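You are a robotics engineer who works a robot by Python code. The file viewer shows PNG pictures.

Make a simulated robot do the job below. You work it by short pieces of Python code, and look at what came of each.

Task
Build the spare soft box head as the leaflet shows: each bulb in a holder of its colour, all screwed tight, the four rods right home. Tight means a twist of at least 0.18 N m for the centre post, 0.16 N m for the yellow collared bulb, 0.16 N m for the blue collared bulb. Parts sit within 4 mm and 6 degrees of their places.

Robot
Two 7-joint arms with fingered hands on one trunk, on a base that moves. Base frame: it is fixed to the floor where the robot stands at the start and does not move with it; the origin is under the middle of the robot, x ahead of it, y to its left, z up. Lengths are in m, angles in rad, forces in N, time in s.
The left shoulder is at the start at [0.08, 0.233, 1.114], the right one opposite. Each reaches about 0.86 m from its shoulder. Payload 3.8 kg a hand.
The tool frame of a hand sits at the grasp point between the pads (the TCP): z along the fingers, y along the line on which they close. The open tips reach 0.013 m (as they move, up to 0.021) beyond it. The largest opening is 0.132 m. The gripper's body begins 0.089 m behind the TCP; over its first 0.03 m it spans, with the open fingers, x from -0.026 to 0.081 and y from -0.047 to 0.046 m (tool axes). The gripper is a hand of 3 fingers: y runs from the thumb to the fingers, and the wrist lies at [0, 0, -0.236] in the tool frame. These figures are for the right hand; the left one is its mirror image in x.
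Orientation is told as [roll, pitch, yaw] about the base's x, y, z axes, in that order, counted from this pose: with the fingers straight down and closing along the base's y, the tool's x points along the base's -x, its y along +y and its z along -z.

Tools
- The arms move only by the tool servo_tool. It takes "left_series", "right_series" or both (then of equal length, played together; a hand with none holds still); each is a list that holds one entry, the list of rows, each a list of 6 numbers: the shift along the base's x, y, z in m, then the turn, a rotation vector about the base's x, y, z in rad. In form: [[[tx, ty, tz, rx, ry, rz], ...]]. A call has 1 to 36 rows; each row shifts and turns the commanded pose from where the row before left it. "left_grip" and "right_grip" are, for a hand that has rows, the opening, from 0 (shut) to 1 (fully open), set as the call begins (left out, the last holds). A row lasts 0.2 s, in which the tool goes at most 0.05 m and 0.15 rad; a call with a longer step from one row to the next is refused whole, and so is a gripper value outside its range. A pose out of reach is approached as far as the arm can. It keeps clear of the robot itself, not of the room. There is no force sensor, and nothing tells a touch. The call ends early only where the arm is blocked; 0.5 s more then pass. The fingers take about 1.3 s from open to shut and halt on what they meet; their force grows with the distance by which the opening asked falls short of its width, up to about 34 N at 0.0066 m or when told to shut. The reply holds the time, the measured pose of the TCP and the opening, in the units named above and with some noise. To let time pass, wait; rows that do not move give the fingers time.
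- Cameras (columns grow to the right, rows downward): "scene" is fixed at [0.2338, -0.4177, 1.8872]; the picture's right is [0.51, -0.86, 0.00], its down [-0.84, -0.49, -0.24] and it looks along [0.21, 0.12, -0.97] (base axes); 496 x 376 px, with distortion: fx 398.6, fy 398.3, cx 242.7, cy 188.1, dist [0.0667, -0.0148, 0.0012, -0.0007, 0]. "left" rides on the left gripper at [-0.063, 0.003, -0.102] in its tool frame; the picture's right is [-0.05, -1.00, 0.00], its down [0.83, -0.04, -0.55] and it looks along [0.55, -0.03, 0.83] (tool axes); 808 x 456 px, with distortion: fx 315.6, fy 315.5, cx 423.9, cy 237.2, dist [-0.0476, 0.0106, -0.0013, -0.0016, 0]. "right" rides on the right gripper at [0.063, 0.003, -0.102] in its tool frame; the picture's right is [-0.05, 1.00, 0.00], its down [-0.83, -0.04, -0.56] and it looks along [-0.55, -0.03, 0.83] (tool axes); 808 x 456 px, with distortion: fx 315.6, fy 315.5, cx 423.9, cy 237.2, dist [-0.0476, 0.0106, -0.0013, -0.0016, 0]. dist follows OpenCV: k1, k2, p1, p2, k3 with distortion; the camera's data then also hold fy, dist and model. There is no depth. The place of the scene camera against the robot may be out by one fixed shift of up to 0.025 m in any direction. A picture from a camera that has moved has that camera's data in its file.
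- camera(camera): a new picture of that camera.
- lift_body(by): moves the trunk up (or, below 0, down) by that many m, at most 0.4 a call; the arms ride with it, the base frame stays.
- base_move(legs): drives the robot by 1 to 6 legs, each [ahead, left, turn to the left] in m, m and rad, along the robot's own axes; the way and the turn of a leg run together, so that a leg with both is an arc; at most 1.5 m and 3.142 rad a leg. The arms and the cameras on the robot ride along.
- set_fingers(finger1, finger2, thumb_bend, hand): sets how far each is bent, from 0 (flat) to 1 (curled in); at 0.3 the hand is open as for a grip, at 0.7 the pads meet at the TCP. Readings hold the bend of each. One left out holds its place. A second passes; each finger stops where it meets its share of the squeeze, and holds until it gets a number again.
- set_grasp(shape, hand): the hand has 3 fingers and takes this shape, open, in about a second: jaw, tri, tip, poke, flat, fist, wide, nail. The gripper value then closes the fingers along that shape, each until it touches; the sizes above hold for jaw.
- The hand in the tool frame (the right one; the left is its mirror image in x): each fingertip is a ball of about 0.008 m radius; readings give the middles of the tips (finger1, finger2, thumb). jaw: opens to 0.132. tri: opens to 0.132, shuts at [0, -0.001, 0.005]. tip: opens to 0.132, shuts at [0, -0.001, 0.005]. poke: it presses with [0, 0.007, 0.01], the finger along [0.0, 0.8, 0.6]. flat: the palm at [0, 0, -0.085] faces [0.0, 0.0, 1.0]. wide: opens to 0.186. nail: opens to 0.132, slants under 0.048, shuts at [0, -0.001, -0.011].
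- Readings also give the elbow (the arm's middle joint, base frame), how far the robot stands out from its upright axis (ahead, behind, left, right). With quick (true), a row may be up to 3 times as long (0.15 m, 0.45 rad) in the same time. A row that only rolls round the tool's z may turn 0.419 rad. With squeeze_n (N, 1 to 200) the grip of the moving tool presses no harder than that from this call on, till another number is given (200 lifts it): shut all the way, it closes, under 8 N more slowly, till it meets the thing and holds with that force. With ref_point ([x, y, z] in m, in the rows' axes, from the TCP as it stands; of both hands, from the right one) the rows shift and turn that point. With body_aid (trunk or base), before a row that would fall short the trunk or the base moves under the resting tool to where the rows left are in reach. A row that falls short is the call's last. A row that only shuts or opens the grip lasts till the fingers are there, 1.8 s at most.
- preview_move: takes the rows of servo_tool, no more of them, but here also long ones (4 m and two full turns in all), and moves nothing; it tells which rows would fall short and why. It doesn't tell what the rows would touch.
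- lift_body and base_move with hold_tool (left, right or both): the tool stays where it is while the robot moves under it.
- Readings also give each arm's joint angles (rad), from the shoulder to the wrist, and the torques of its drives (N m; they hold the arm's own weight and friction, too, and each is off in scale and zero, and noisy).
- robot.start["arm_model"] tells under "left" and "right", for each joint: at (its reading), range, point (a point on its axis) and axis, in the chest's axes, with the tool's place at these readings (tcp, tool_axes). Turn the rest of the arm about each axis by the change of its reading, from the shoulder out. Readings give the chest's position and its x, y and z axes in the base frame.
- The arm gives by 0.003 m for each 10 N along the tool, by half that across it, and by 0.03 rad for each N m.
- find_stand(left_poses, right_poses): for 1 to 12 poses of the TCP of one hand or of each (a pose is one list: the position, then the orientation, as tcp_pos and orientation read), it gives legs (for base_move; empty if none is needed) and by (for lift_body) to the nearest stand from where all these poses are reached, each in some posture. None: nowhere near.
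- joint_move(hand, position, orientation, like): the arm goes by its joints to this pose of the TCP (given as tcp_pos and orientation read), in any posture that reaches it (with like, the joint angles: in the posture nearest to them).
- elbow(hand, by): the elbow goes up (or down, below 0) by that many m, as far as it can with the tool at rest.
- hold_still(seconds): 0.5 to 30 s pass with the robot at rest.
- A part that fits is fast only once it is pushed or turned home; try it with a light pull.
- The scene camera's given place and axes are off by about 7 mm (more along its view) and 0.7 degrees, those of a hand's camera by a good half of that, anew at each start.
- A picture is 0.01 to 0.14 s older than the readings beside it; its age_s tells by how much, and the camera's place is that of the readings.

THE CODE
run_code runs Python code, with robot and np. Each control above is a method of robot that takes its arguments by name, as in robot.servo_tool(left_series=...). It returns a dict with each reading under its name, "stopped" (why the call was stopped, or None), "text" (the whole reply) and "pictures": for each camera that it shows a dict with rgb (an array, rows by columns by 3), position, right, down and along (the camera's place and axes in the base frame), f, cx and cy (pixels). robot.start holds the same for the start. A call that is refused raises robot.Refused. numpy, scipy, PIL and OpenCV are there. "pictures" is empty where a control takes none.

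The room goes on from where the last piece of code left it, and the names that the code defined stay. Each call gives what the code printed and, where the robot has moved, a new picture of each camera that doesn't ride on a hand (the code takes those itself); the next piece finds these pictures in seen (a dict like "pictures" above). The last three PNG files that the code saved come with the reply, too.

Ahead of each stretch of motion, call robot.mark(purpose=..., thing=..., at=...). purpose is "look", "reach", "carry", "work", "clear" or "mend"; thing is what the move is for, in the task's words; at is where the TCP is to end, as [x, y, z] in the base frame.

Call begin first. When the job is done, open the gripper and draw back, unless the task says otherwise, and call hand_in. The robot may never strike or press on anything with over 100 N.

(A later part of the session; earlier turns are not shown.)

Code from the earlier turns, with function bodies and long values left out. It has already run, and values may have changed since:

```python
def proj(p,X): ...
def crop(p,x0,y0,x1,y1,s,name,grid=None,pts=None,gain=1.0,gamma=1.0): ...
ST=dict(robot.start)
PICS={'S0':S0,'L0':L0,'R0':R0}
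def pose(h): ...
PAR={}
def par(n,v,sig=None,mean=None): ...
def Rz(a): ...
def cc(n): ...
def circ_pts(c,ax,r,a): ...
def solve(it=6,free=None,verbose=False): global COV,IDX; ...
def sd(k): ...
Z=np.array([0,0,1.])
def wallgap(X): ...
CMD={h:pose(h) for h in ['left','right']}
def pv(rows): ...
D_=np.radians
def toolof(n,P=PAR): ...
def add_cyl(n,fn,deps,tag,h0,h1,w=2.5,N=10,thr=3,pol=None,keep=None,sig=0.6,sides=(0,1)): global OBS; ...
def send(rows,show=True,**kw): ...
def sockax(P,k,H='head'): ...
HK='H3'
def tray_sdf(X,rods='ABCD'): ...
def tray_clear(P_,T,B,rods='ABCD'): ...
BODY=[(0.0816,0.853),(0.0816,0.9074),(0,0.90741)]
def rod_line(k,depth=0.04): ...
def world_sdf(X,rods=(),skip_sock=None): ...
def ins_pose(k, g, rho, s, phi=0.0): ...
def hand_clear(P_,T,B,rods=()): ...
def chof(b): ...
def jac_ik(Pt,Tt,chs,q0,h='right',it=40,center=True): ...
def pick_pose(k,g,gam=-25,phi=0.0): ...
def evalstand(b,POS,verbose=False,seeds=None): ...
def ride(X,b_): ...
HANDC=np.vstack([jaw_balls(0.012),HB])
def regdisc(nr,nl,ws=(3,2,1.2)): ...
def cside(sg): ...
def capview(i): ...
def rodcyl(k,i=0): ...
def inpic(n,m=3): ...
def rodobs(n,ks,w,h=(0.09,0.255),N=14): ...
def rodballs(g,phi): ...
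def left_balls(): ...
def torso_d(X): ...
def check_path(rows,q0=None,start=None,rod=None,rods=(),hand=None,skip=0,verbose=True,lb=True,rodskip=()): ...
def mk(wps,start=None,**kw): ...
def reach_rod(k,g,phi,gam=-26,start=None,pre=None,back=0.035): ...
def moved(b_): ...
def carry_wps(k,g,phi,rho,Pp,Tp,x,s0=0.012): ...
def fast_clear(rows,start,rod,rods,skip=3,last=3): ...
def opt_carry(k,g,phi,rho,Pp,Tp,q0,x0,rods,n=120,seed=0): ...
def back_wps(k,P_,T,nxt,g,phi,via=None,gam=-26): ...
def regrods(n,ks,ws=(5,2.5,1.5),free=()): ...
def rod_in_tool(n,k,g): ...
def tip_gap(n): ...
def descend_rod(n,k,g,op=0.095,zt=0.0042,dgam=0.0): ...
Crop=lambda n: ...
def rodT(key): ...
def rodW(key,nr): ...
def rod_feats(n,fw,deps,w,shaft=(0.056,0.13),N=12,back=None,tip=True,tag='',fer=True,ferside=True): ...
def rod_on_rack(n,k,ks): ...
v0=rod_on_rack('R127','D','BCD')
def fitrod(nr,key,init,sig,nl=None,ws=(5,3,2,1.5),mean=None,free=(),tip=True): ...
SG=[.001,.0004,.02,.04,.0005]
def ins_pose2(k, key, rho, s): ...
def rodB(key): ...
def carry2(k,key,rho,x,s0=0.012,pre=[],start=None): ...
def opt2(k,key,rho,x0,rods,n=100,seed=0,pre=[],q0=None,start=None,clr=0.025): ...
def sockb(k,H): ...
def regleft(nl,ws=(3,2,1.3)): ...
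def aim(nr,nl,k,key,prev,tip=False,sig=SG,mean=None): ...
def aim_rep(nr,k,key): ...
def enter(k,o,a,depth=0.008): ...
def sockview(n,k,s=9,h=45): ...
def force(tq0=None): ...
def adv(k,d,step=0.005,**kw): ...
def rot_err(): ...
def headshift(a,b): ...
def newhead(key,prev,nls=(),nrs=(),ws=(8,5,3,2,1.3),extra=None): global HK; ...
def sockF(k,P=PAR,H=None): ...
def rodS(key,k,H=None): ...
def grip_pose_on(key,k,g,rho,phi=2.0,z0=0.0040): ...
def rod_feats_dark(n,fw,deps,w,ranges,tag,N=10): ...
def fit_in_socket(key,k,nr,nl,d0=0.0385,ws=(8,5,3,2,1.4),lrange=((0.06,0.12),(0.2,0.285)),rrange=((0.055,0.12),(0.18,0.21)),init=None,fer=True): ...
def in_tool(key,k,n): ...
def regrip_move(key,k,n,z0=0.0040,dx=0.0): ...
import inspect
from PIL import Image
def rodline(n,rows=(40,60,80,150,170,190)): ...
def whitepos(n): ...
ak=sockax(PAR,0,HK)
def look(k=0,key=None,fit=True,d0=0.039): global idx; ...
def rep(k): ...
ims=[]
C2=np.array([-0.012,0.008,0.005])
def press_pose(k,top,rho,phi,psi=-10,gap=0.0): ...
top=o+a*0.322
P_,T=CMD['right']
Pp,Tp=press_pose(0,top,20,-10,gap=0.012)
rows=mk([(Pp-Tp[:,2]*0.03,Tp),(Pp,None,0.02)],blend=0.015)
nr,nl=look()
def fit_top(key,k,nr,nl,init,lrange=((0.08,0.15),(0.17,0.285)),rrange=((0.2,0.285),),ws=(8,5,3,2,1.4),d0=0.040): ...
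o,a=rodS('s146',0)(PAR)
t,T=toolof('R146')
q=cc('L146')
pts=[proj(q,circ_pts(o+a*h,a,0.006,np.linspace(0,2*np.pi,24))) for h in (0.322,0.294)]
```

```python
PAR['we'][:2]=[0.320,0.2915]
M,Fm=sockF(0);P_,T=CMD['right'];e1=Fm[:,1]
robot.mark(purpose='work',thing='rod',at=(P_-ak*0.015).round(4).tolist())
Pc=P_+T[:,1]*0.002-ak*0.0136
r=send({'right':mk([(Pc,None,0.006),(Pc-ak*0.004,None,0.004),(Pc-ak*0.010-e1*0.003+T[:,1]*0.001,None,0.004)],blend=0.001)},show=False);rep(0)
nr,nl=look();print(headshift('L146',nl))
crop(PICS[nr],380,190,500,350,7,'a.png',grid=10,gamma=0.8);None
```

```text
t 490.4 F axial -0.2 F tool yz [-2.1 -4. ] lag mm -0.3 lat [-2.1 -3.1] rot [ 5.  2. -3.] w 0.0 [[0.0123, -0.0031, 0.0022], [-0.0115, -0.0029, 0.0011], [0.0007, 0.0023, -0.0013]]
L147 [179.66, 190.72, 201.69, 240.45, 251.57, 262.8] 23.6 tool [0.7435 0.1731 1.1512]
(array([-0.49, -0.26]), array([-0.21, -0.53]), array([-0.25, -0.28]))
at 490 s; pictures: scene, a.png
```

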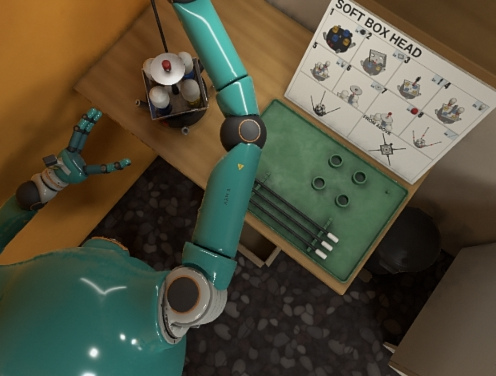

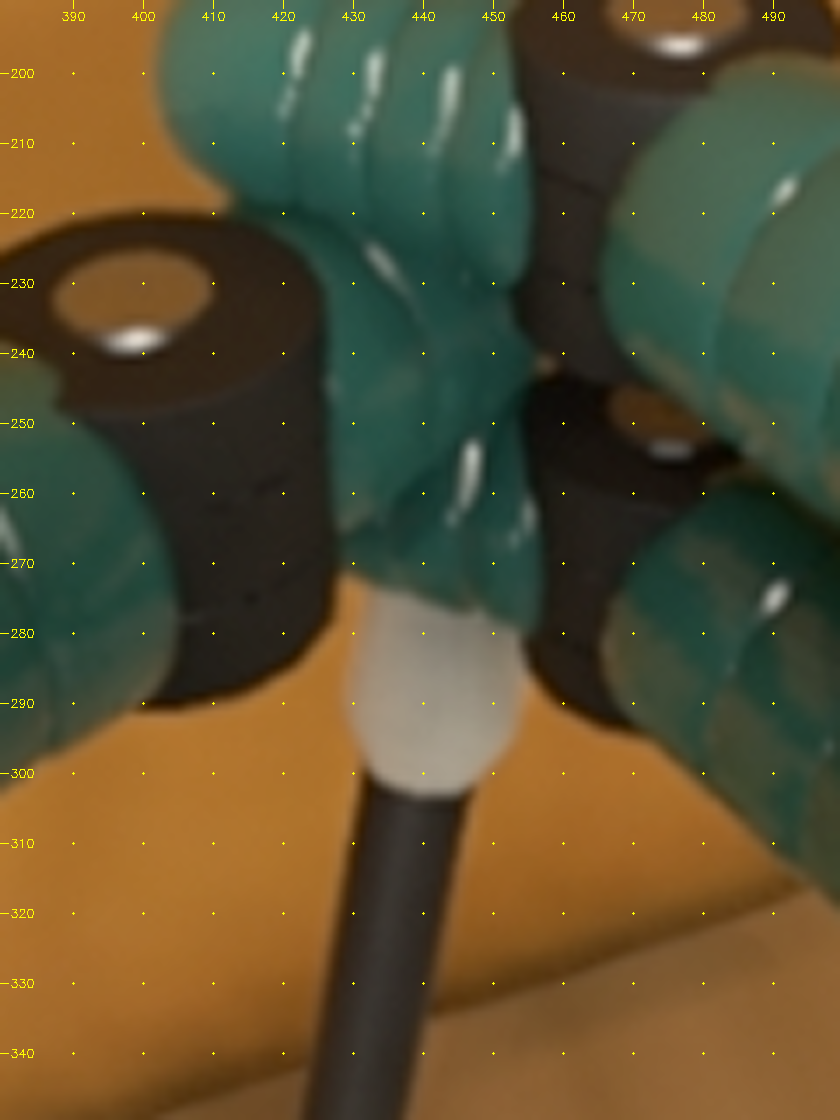

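```python
t,T=toolof(nr);o,a=rodS('s146',0)(PAR);top=o+a*0.320;print('top in tool now',T.T@(top-t))
robot.mark(purpose='mend',thing='rod',at=(CMD['right'][0]+ak*0.016).round(4).tolist())
T=CMD['right'][1];C2=np.array([-0.0118,-0.0005,0.0003])
Pn=top+ak*(0.008+0.005)-T@C2
print((T.T@(Pn-CMD['right'][0])*1000).round(1))
r=send({'right':mk([(CMD['right'][0]+ak*0.012-T[:,2]*0.002,None,0.006),(Pn,None,0.005)],blend=0.003)},show=False);rep(0)
nr,nl=look();print(headshift('L146',nl))
fit_top('s148',0,nr,nl,PAR['s146'].copy());t,T=toolof(nr);o,a=rodS('s148',0)(PAR);top=o+a*0.320;print('top in tool now',T.T@(top-t),T.T@a)
q=cc(nr);pts=[proj(q,circ_pts(o+a*h,a,0.005,np.linspace(0,2*np.pi,24))) for h in (0.320,0.2915)]
crop(PICS[nr],380,190,500,350,7,'a.png',grid=10,gamma=0.8,pts=np.concatenate(pts));None
```

```text
top in tool now [-0.01260451  0.00598796  0.00779412]
[12.5  8.5  9.1]
t 492.1 F axial -0.7 F tool yz [ 0.1 -0.8] lag mm -0.4 lat [0.4 0.3] rot [ 7.  2. -2.] w 0.0 [[0.0118, -0.0036, 0.0004], [-0.0121, -0.0041, 0.0003], [0.0, 0.0034, -0.0013]]
L148 [180.11, 191.09, 202.04, 240.62, 251.7, 262.88] 23.05 tool [0.7571 0.1807 1.1589]
(array([-0.08,  0.18]), array([-0.01,  0.16]), array([-0.05,  0.06]))
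s148 depth,off,tilt(out,tan) [40.  -0.  -0.1 32.3 -2.1] sd [0.7 0.4 0.3 2.5 1.4] [0.322     0.294     0.0058808]
top in tool now [-0.02373325 -0.00330452 -0.00252122] [0.96148536 0.18573569 0.20260346]
at 492 s; pictures: scene, a.png
```

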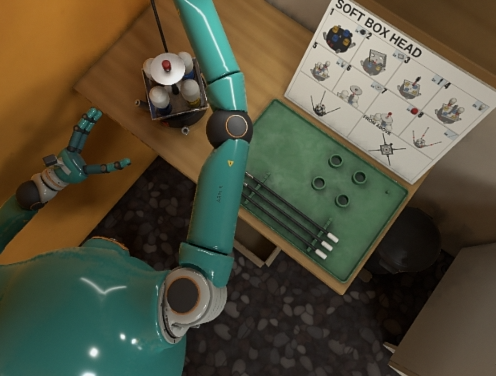

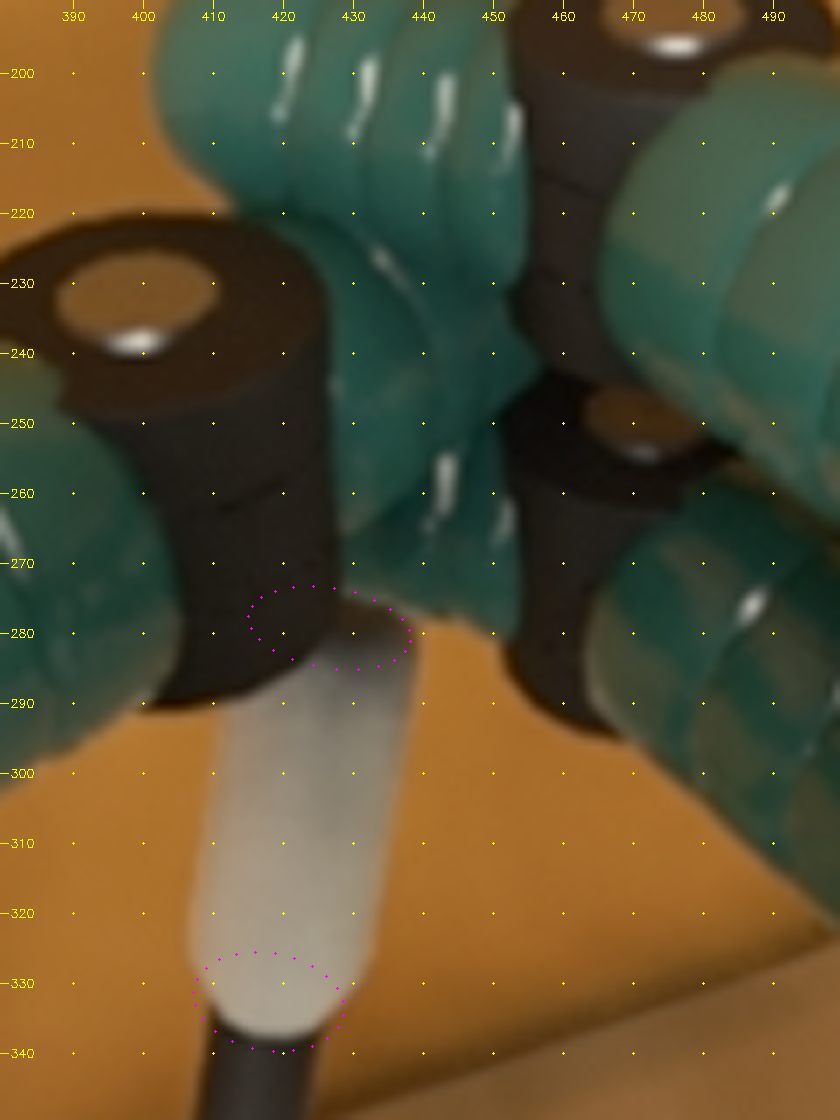

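```python
TQ0=np.array(ST['right_joint torques']);P_,T=CMD['right']
robot.mark(purpose='work',thing='rod',at=(P_-ak*0.005).round(4).tolist())
Pc=P_+T[:,1]*0.003+T[:,2]*0.0005-ak*0.002
r=send({'right':mk([(Pc,None,0.004),(Pc-ak*0.011+T[:,1]*0.001,None,0.004)],blend=0.001)},show=False);rep(0)
nr,nl=look();print(headshift('L146',nl))
crop(PICS[nr],380,190,500,350,7,'a.png',grid=10,gamma=0.8);None
```

```text
t 493.4 F axial 11.7 F tool yz [2.5 2.7] lag mm 4.4 lat [-0.2  0.1] rot [ 1. 12. -3.] w 0.0 [[0.0118, -0.0036, 0.0004], [-0.0121, -0.0041, 0.0003], [0.0, 0.0034, -0.0013]]
L149 [181.41, 192.24, 203.07, 241.32, 252.3, 263.33] 22.55 tool [0.7575 0.176  1.1538]
(array([-0.06,  0.22]), array([0.  , 0.02]), array([-0.09,  0.05]))
at 493 s; pictures: scene, a.png
```

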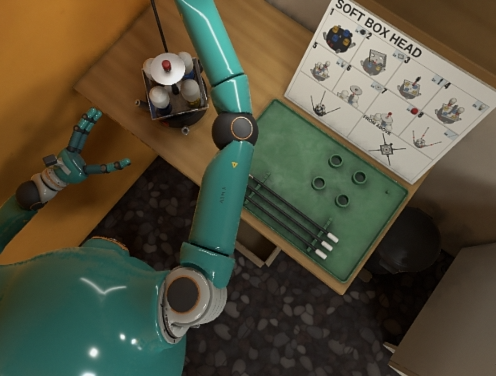

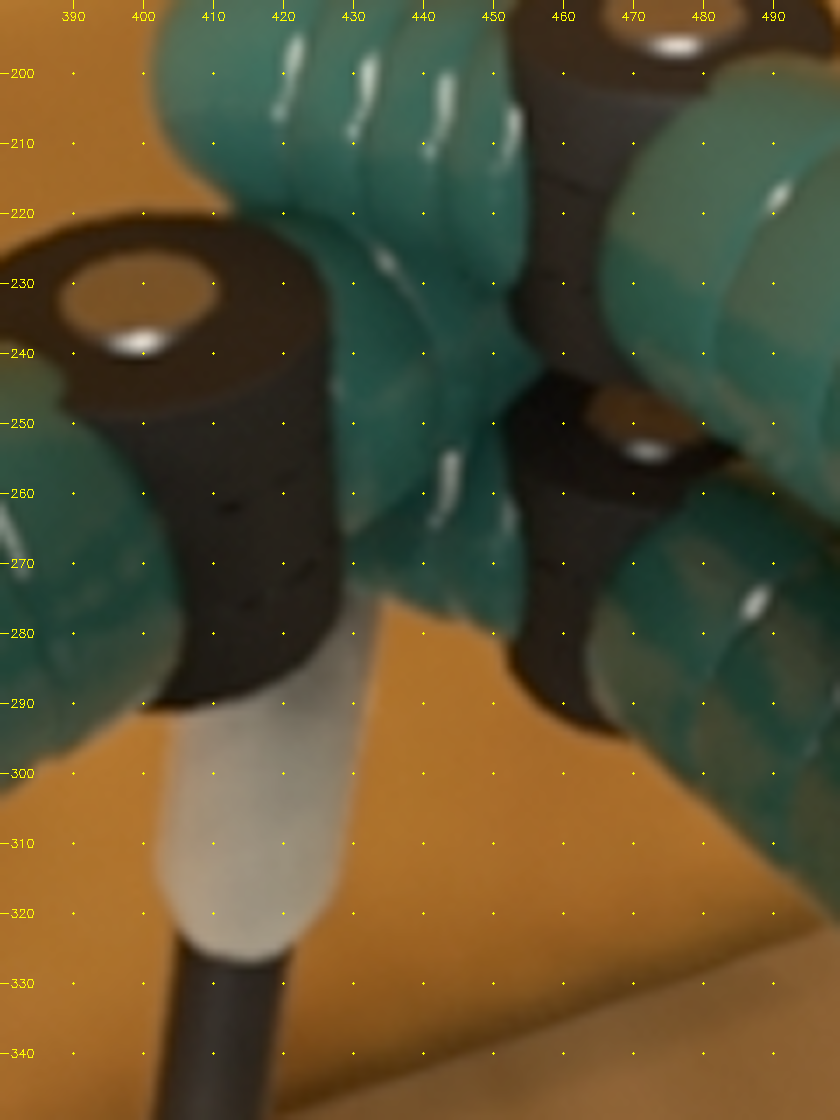

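```python
r=send({'right':mk([(CMD['right'][0]-ak*0.008-e1*0.001,None,0.003)])},show=False);rep(0)
nr,nl=look();print(headshift('L146',nl))
crop(PICS[nr],380,190,500,350,7,'a.png',grid=10,gamma=0.8);None
```

```text
t 494.5 F axial 23.8 F tool yz [4.1 6.1] lag mm 13.0 lat [ 0.3 -1.6] rot [-1. 24. -4.] w 0.0 [[0.0111, -0.0036, 0.0009], [-0.0122, -0.004, 0.0007], [0.0, 0.0034, -0.0013]]
L150 [183.34, 194.02, 204.72, 242.37, 253.2, 264.05] 21.2 tool [0.7541 0.1747 1.155 ]
(array([0.15, 0.06]), array([ 0.13, -0.11]), array([-0.14,  0.03]))
at 495 s; pictures: scene, a.png
```

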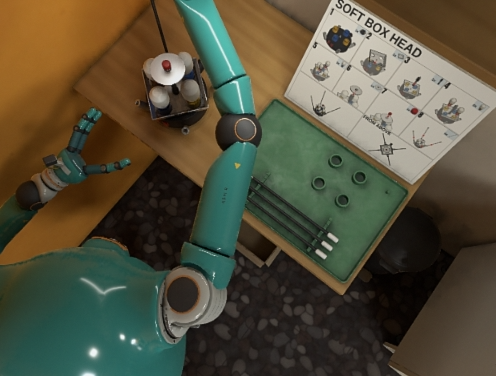

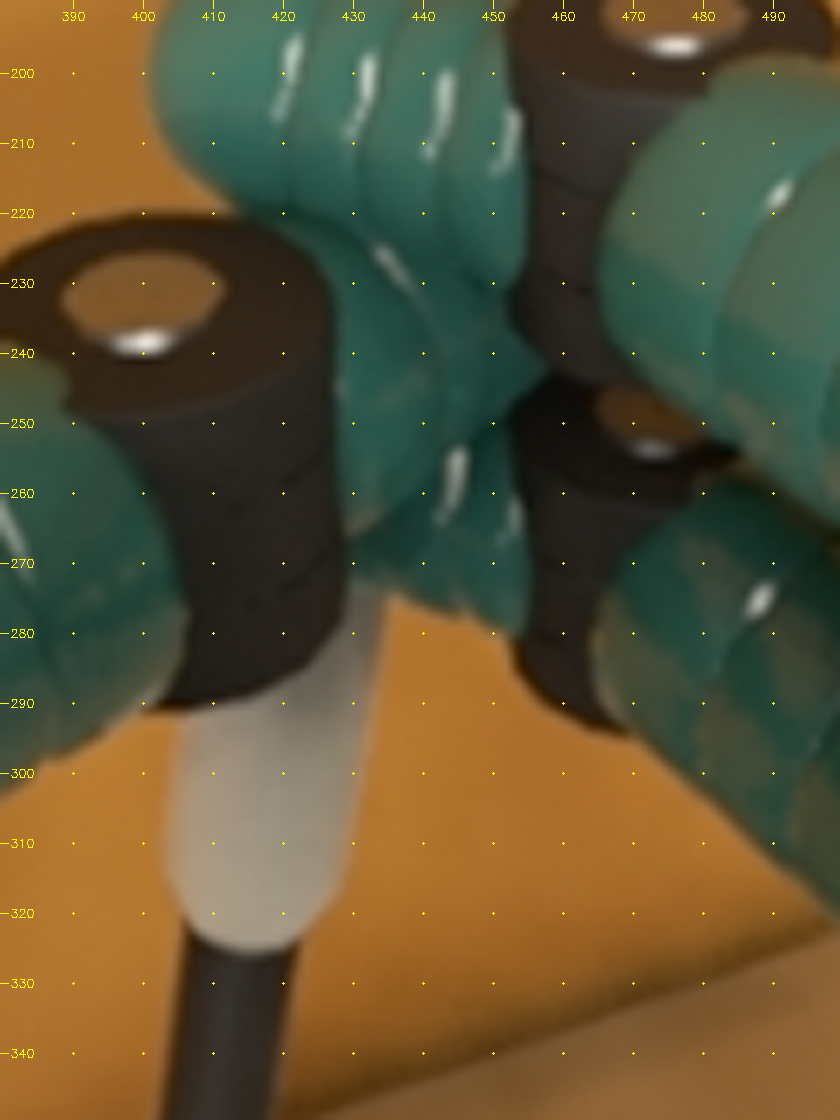

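```python
r=send({'right':mk([(CMD['right'][0]-ak*0.009+e1*0.002,None,0.003)])},show=False);rep(0)
nr,nl=look();print(headshift('L146',nl))
crop(PICS[nr],380,190,500,350,7,'a.png',grid=10,gamma=0.8);None
```

```text
t 496.0 F axial 37.2 F tool yz [6.6 8.4] lag mm 19.2 lat [-2.2 -2.8] rot [ 3. 42. -3.] w 0.0 [[0.0111, -0.0036, 0.0009], [-0.0129, -0.0011, 0.0019], [0.0002, 0.0043, -0.001]]
L151 [182.26, 193.07, 203.87, 241.85, 252.75, 263.73] 23.65 tool [0.7519 0.1737 1.1535]
(array([0.13, 0.34]), array([ 0.17, -0.1 ]), array([-0.27,  0.1 ]))
at 497 s; pictures: scene, a.png
```

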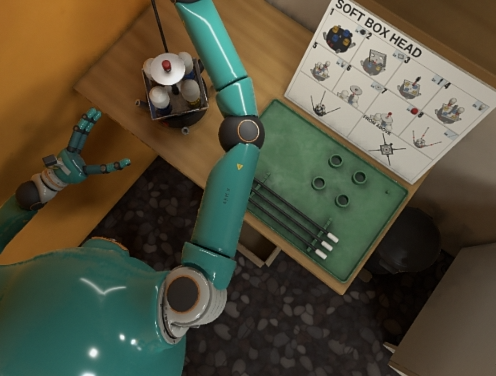

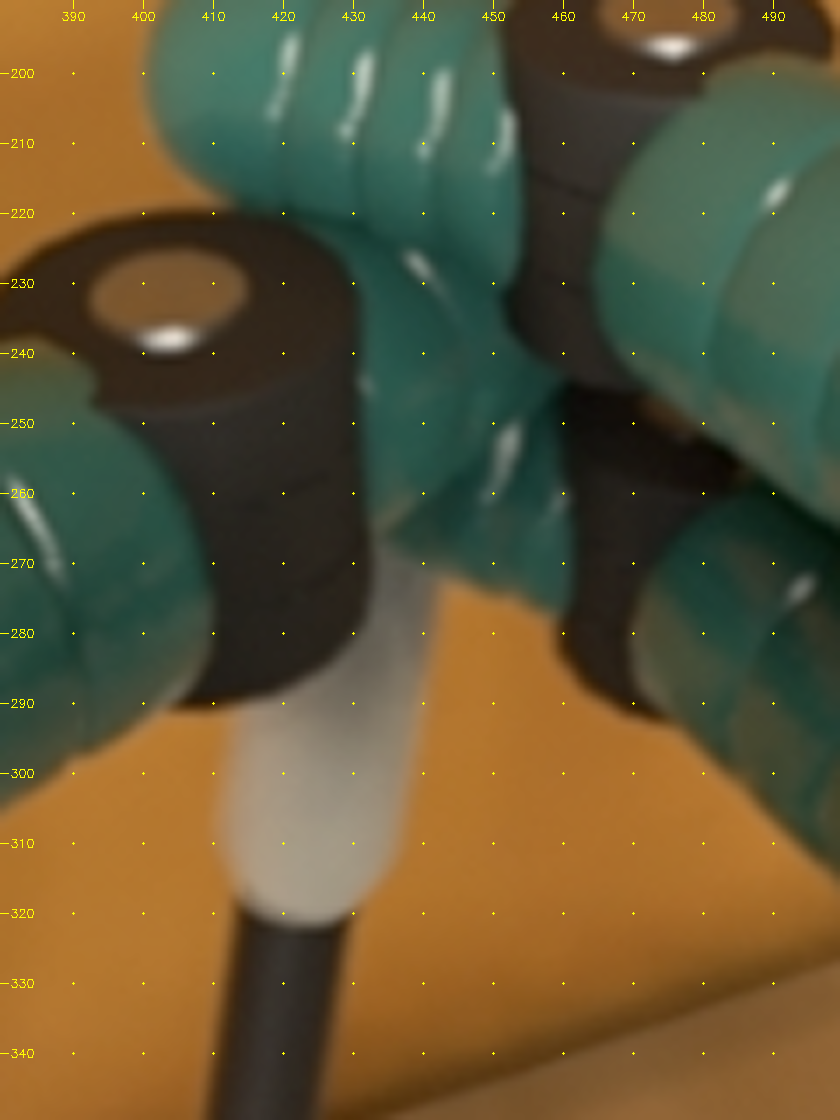

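```python
robot.mark(purpose='clear',thing='rod',at=(CMD['right'][0]+ak*0.032).round(4).tolist())
r=send({'right':mk([(CMD['right'][0]+ak*0.032-e1*0.002,None,0.008)])},show=False);rep(0)
nr,nl=look();print(headshift('L146',nl))
crop(PICS[nr],380,190,500,350,7,'a.png',grid=10,gamma=0.8)
fit_top('s152',0,nr,nl,PAR['s146'].copy())
```

```text
t 498.8 F axial 0.3 F tool yz [0.3 0.5] lag mm 0.6 lat [ 0.1 -0.1] rot [3. 1. 2.] w 0.0 [[0.0119, -0.0009, 0.0027], [-0.0113, 0.0012, 0.0032], [0.0001, 0.0025, 0.0012]]
L152 [183.21, 193.97, 204.77, 242.72, 253.62, 264.55] 24.55 tool [0.761  0.1782 1.1613]
(array([0.85, 0.73]), array([0.8 , 1.83]), array([-0.12,  0.27]))
s152 depth,off,tilt(out,tan) [ 40.   -0.5  -0.5  31.4 -13.5] sd [0.7 0.4 0.3 2.5 1.4] [0.322      0.294      0.00591304]
at 500 s; pictures: scene, a.png
```

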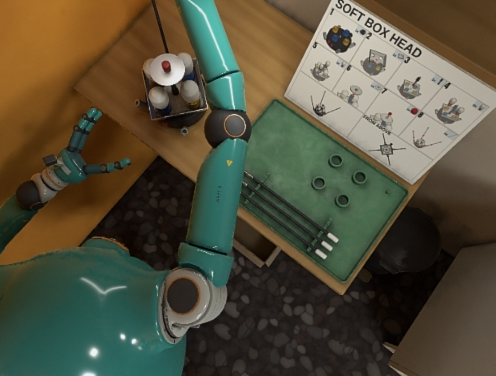

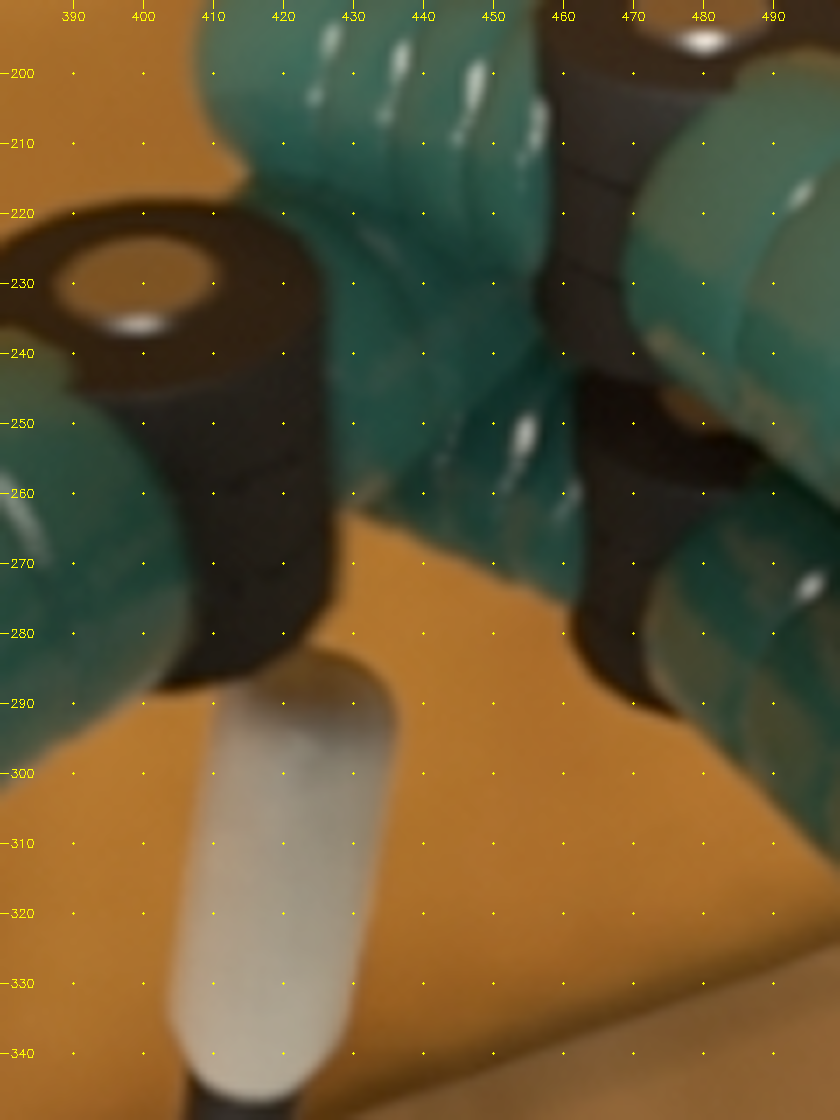

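```python
A=PICS['L146']['rgb'].astype(float);B_=PICS['L152']['rgb'].astype(float)
d=np.clip(128+(B_-A)*2.5,0,255).astype(np.uint8)
Image.fromarray(d[0:360,120:620]).resize((1500,1080),Image.BICUBIC).save('a.png')
newhead('H5a','H4',nls=['L146']);newhead('H5','H4',nls=['L152'])
```

```text
H5a [ 0.568  -0.0031 -0.0155] [0.0007 0.0002 0.0024] from start 0.0504 19.1
H5 [ 0.5672 -0.0028 -0.0325] [0.0007 0.0002 0.0024] from start 0.0501 20.1
at 500 s; pictures: a.png
```

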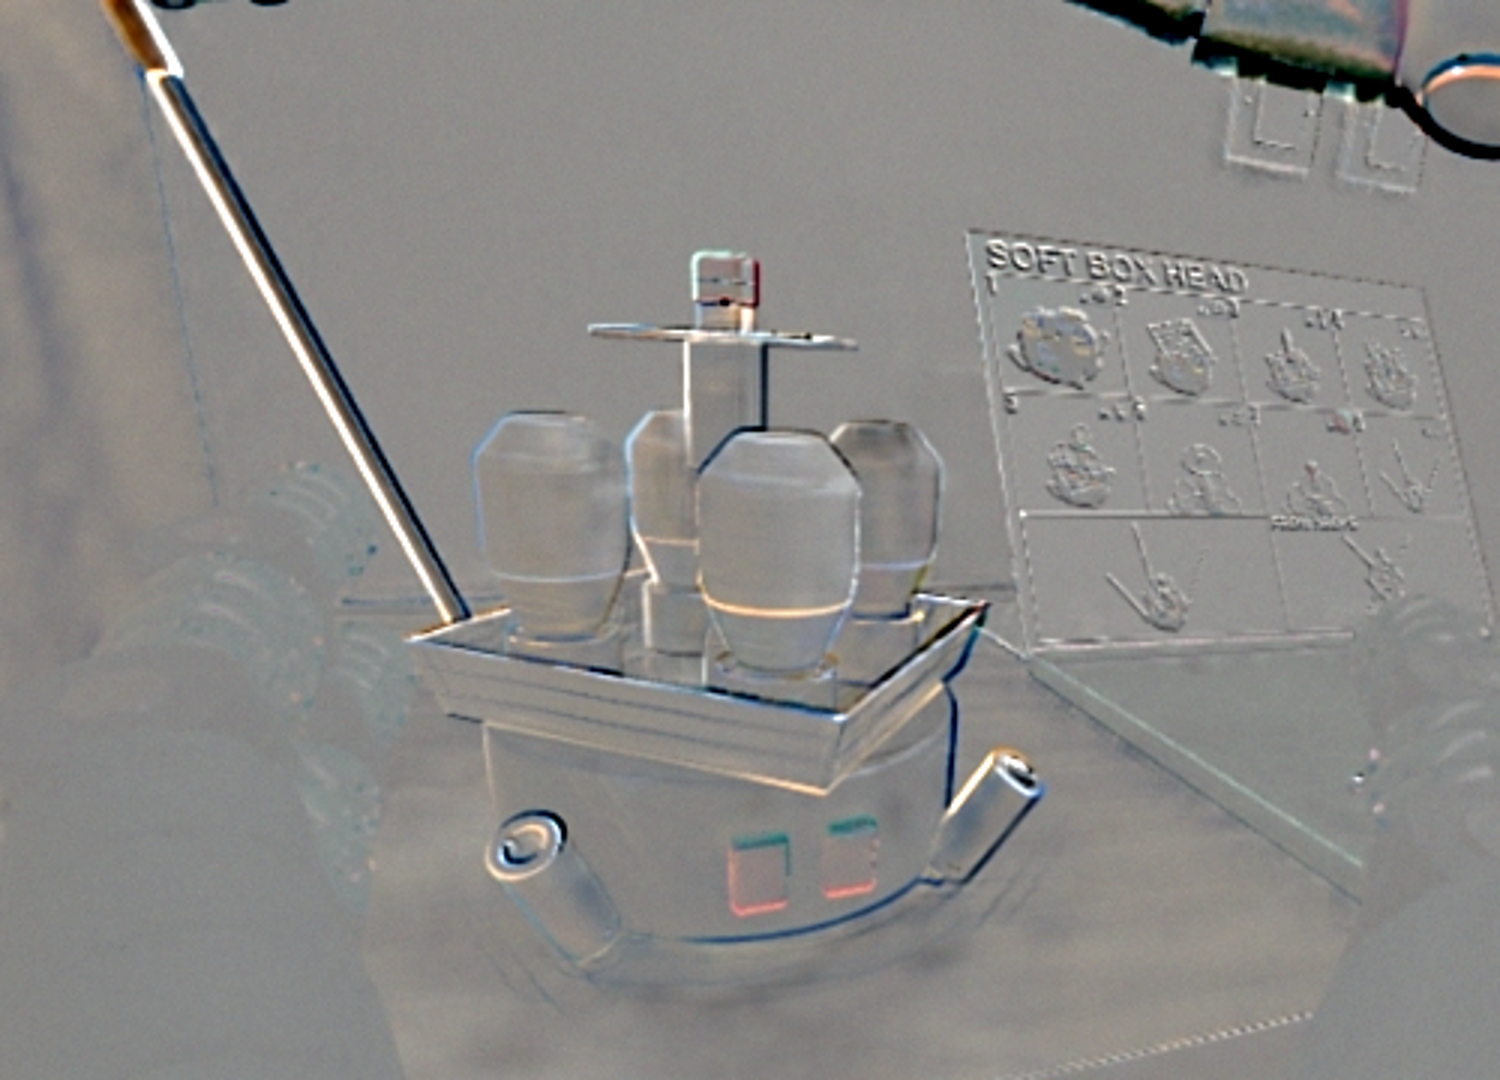

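```python
PAR['H5'][:]=PAR['H4']+(PAR['H5']-PAR['H5a']);PAR['H5'][:]=PAR['H5'];print(HK,PAR['H5'])
fit_top('s152',0,'R152','L152',PAR['s146'].copy())
ak=sockax(PAR,0,HK);P_,T=CMD['right']
Pg,Tg=grip_pose_on('s152',0,0.268,20,phi=-4,z0=0.0035)
robot.mark(purpose='work',thing='rod',at=Pg.round(4).tolist())
rows=np.r_[np.zeros((1,6)),mk([(Pg+ak*0.06,Tg,0.015),(Pg,None,0.02)],blend=0.005)];check_path(rows);assert pv({'right':rows})
r=send({'right':rows},right_grip=0.2)
nr,nl=look();fit_top('s153',0,nr,nl,PAR['s152'].copy(),rrange=((0.15,0.24),));in_tool('s153',0,nr)
crop(PICS[nr],340,100,540,350,4,'a.png',grid=10,gamma=0.8);None
```

```text
H5 [ 0.5672127  -0.00192464 -0.03070412]
s152 depth,off,tilt(out,tan) [40.   0.3  0.4 33.8 -3.5] sd [0.7 0.3 0.3 2.2 1.4] [0.322      0.294      0.00592616]
 n 7 qend [ 1.9   0.82 -1.03  1.04 -1.61  0.68 -1.43] margin [0.93 1.06 1.54 0.63 1.25 1.24 1.09] minJ4 0.67 step [0.05 0.05 0.02 0.12 0.04 0.08 0.12] err 0.0
    {'h-wall': (47, 0)}
preview 7 rows: every row is in reach
t503.5 right n=7 [0.7326 0.1504 1.0937] [-0.405, 1.087, -2.452] err mm [ 1.3  0.3 -0.2] mrad [ 2.  1. -2.] w 0.0259 elb [0.4881, -0.2888, 1.1266] 
   q [1.897, 0.824, -1.023, 1.035, -1.609, 0.684, -1.429] tq [20.19, 4.46, 7.07, 0.3, 0.14, -0.84, -0.05] chest [0.0173, -0.1544, 1.0979]
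L153 [181.91, 196.42, 205.19, 243.02, 253.9, 264.83] 13.05 tool [0.7327 0.1502 1.093 ]
s153 depth,off,tilt(out,tan) [40.  -0.1 -0.2 34.3 -4.1] sd [0.7 0.4 0.3 2.3 1.3] [0.322      0.294      0.00589842]
in tool [ 0.  -0.6  2.2] [ 0.997 -0.002  0.071] g 0.268
at 504 s; pictures: scene, a.png
```

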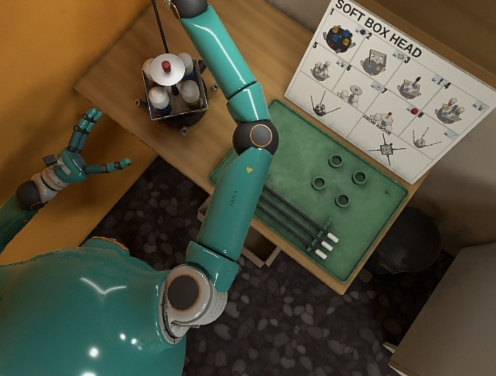

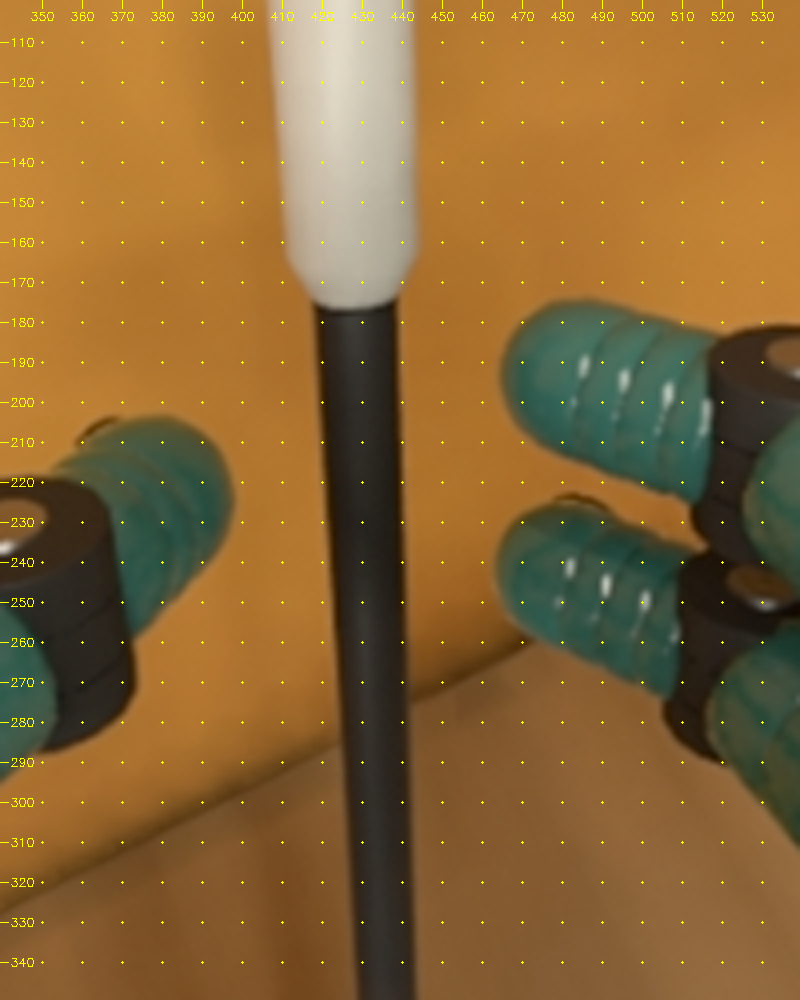

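```python
P_,T=CMD['right']
r=send({'right':np.r_[mk([(P_-T[:,2]*0.0015-T[:,1]*0.0006,None,0.002)]),np.zeros((2,6))]},right_grip=0.0,squeeze_n=14,show=False);print(ST['right_fingertips'],ST['right_gripper_width'])
TQ0=np.array(ST['right_joint torques']);nr0,nl0=look()
a=rodS('s153',0)(PAR)[1]
r=send({'right':mk([(CMD['right'][0]+a*0.005,None,0.003)])},show=False);rep(0);nr,nl=look()
print(headshift(nl0,nl),toolof(nr)[0]-toolof(nr0)[0])
Image.fromarray(np.concatenate([crop(PICS[n],370,100,500,456,3,None,grid=10,gamma=0.7) for n in [nr0,nr]],1)).save('b.png')
```

```text
[[0.0114, 0.0132, 0.0045], [-0.0117, 0.0123, 0.0057], [-0.0001, -0.0099, 0.0051]] 0.0005
L154 [188.49, 192.27, 205.27, 243.05, 253.95, 264.83] 39.3 tool [0.7308 0.1484 1.0926]
t 505.6 F axial -0.4 F tool yz [0.3 0. ] lag mm 1.1 lat [1.5 1.2] rot [-1.  1.  3.] w 0.0017 [[0.0127, 0.0119, 0.0047], [-0.0119, 0.0114, 0.0051], [-0.0002, -0.0079, 0.0046]]
L155 [178.19, 195.09, 207.37, 244.22, 254.82, 265.45] 30.7 tool [0.7341 0.152  1.0982]
(array([ 0.03, -0.05]), array([ 0.05, -0.03]), array([ 0.03, -0.04])) [0.00329312 0.0036332  0.00560817]
at 506 s; pictures: scene, b.png
```

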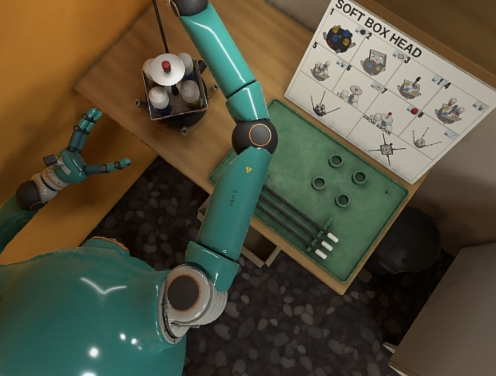

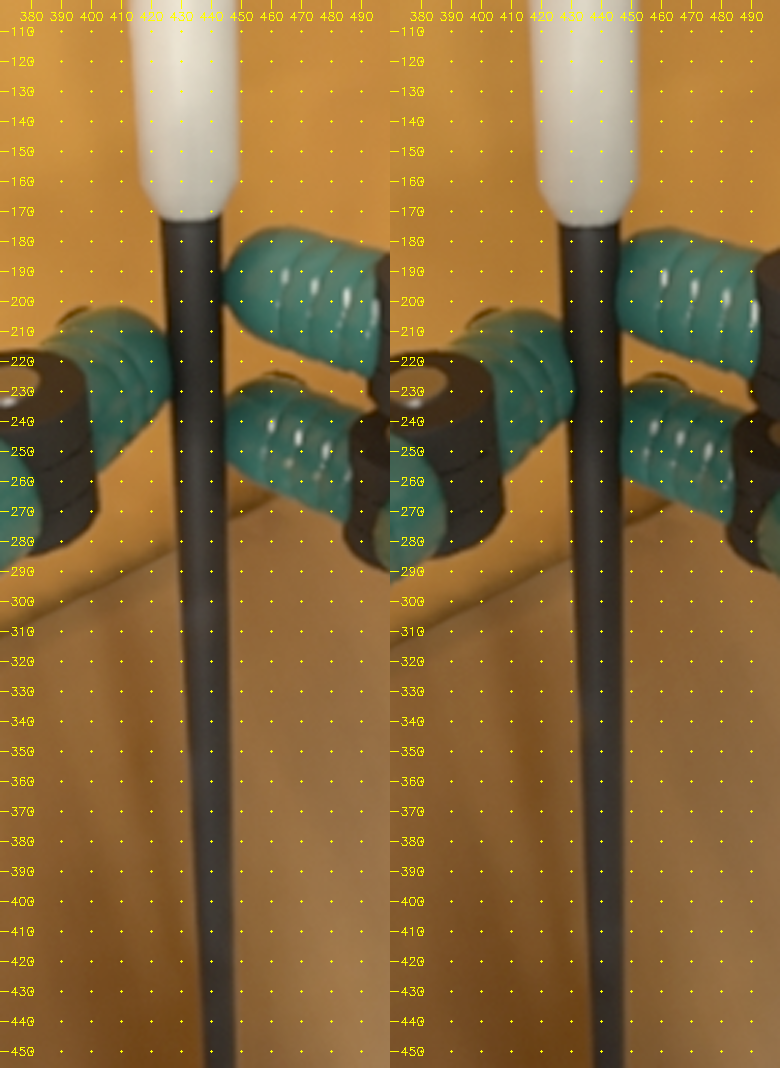

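```python
print(BODY,PAR['dp'],SG,v0)
for k in range(4):
    M,Fm=sockF(k);print(k,M.round(3),(M+Fm[:,0]*0.28).round(3),wallgap((M+Fm[:,0]*0.28)[None]),wallgap((M+Fm[:,0]*0.335)[None]))
H=PAR[HK];sq=np.array([[1,1],[1,-1],[-1,-1],[-1,1],[1,1]])*0.076
pts=np.concatenate([np.linspace(sq[i],sq[i+1],20) for i in range(4)]);X=np.c_[pts,np.full(len(pts),0.937)]@Rz(H[2]).T+np.r_[H[:2],0]
crop(PICS['L152'],230,150,490,330,5,'a.png',pts=proj(cc('L152'),X),gamma=0.7);None
```

```text
[(0.0816, 0.853), (0.0816, 0.9074), (0, 0.90741)] [ 5.67099254e-01  1.39357955e-03  1.03709061e+00 -2.82289017e-06
 -9.27755566e-04] [0.001, 0.0004, 0.02, 0.04, 0.0005] [ 0.00052529  0.00294698 -0.00117006  0.13901267  0.1682616 ]
0 [0.645 0.072 0.898] [0.746 0.166 1.142] [0.08135547] [0.06040493]
1 [0.494 0.076 0.898] [0.399 0.177 1.142] [0.11552288] [0.09834449]
2 [ 0.489 -0.076  0.898] [ 0.389 -0.17   1.142] [0.46088753] [0.48183807]
3 [ 0.641 -0.08   0.898] [ 0.735 -0.181  1.142] [0.42672012] [0.44389851]
at 506 s; pictures: a.png
```

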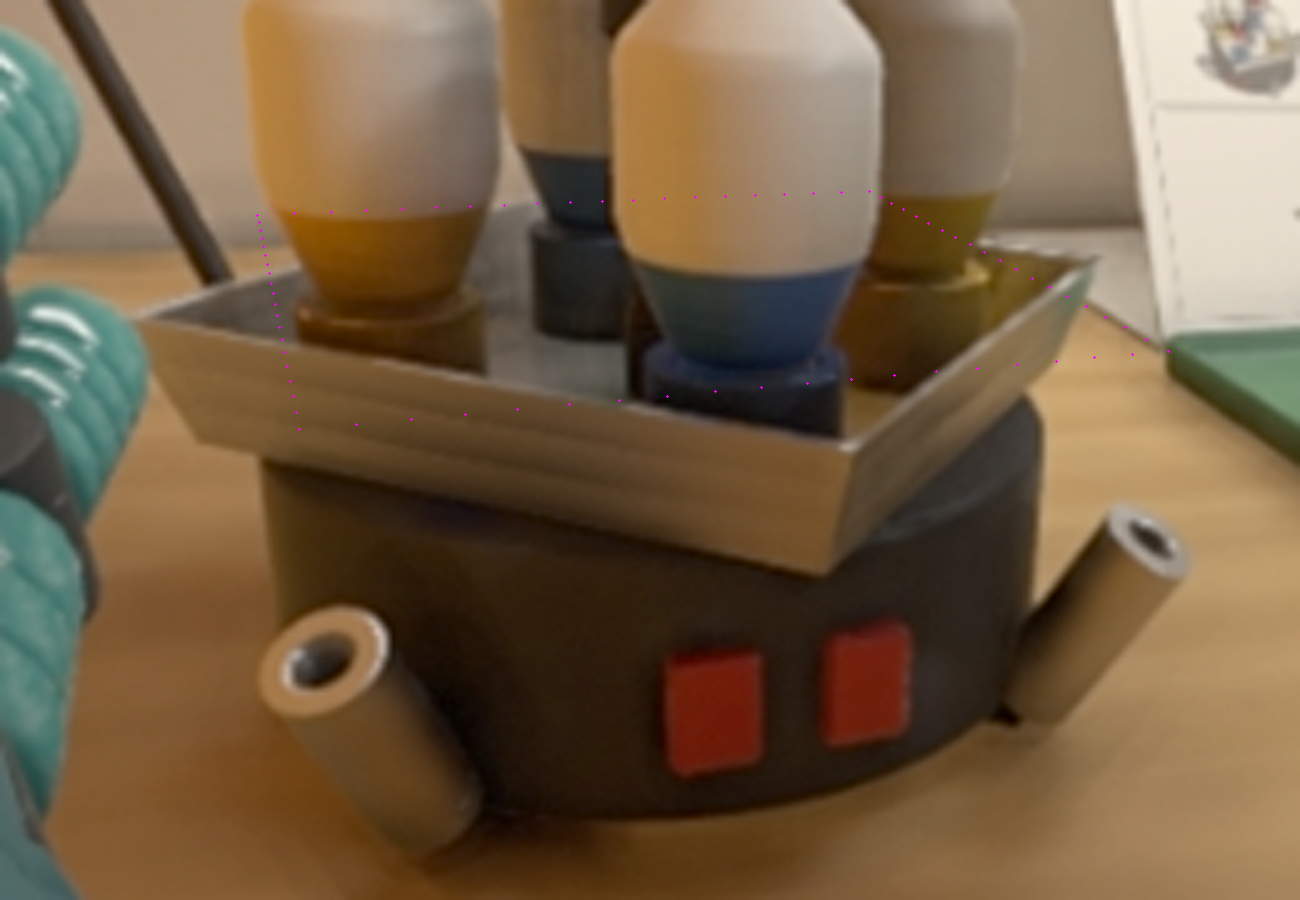

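```python
src=inspect.getsource(world_sdf).replace("Y=(X-np.r_[H[:2],0])@Rz(H[2]);","Y=(X-np.r_[H[:2],0])@Rz(H[2]+np.pi/4);")
exec(src)
X=np.c_[pts,np.full(len(pts),0.937)]@Rz(H[2]+np.pi/4).T+np.r_[H[:2],0]
crop(PICS['L152'],230,150,490,330,5,'a.png',pts=proj(cc('L152'),X),gamma=0.7)
def nudge_pose(az,pitch,z1=0.892,gap=0.0,roll=0):
    H=PAR[HK];d=-np.array([np.cos(D_(az)),np.sin(D_(az)),0]);z=d*np.cos(D_(pitch))-Z*np.sin(D_(pitch));x=d*np.sin(D_(pitch))+Z*np.cos(D_(pitch));T=np.c_[x,np.cross(z,x),z]@Rz(D_(roll))
    c=np.r_[H[:2],z1]-d*(0.0816+0.008+gap);return c-T@np.array([0.012,0.009,0.005]),T,d
for az in (-90,-96,-102,-108):
    for pitch in (25,35,45):
        Pn,Tn,d=nudge_pose(az,pitch);Xh=Pn+HANDC[:,:3]@Tn.T;Dd={k:round((v_-HANDC[:,3]).min()*1000) for k,v_ in world_sdf(Xh,(0,1,2,3)).items()}
        print(az,pitch,{k:v_ for k,v_ in Dd.items() if v_<50})
```

```text
-90 25 {'body': -2, 'bulb': 36, 'refl': 3, 'sock': 36, 'table': 9, 'rod2': 41, 'rod3': 44}
-90 35 {'body': -2, 'bulb': 36, 'refl': 2, 'sock': 37, 'table': 11, 'rod2': 42, 'rod3': 44}
-90 45 {'body': -1, 'bulb': 35, 'refl': 0, 'sock': 38, 'table': 13, 'rod2': 42, 'rod3': 43}
-96 25 {'body': -2, 'bulb': 36, 'refl': 1, 'sock': 26, 'table': 9, 'rod2': 32}
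-96 35 {'body': -2, 'bulb': 35, 'refl': -1, 'sock': 27, 'table': 11, 'rod2': 32}
-96 45 {'body': -1, 'bulb': 34, 'refl': -3, 'sock': 27, 'table': 13, 'rod2': 29}
-102 25 {'body': -2, 'bulb': 37, 'refl': -2, 'sock': 16, 'table': 9, 'rod2': 21}
-102 35 {'body': -2, 'bulb': 36, 'refl': -5, 'sock': 16, 'table': 11, 'rod2': 21}
-102 45 {'body': -1, 'bulb': 34, 'refl': -8, 'sock': 16, 'table': 13, 'rod2': 17}
-108 25 {'body': -2, 'bulb': 38, 'refl': -1, 'sock': 5, 'table': 9, 'rod2': 11}
-108 35 {'body': -2, 'bulb': 37, 'refl': -3, 'sock': 5, 'table': 11, 'rod2': 10}
-108 45 {'body': -1, 'bulb': 34, 'refl': -6, 'sock': 6, 'table': 13, 'rod2': 7}
at 506 s; pictures: a.png
```

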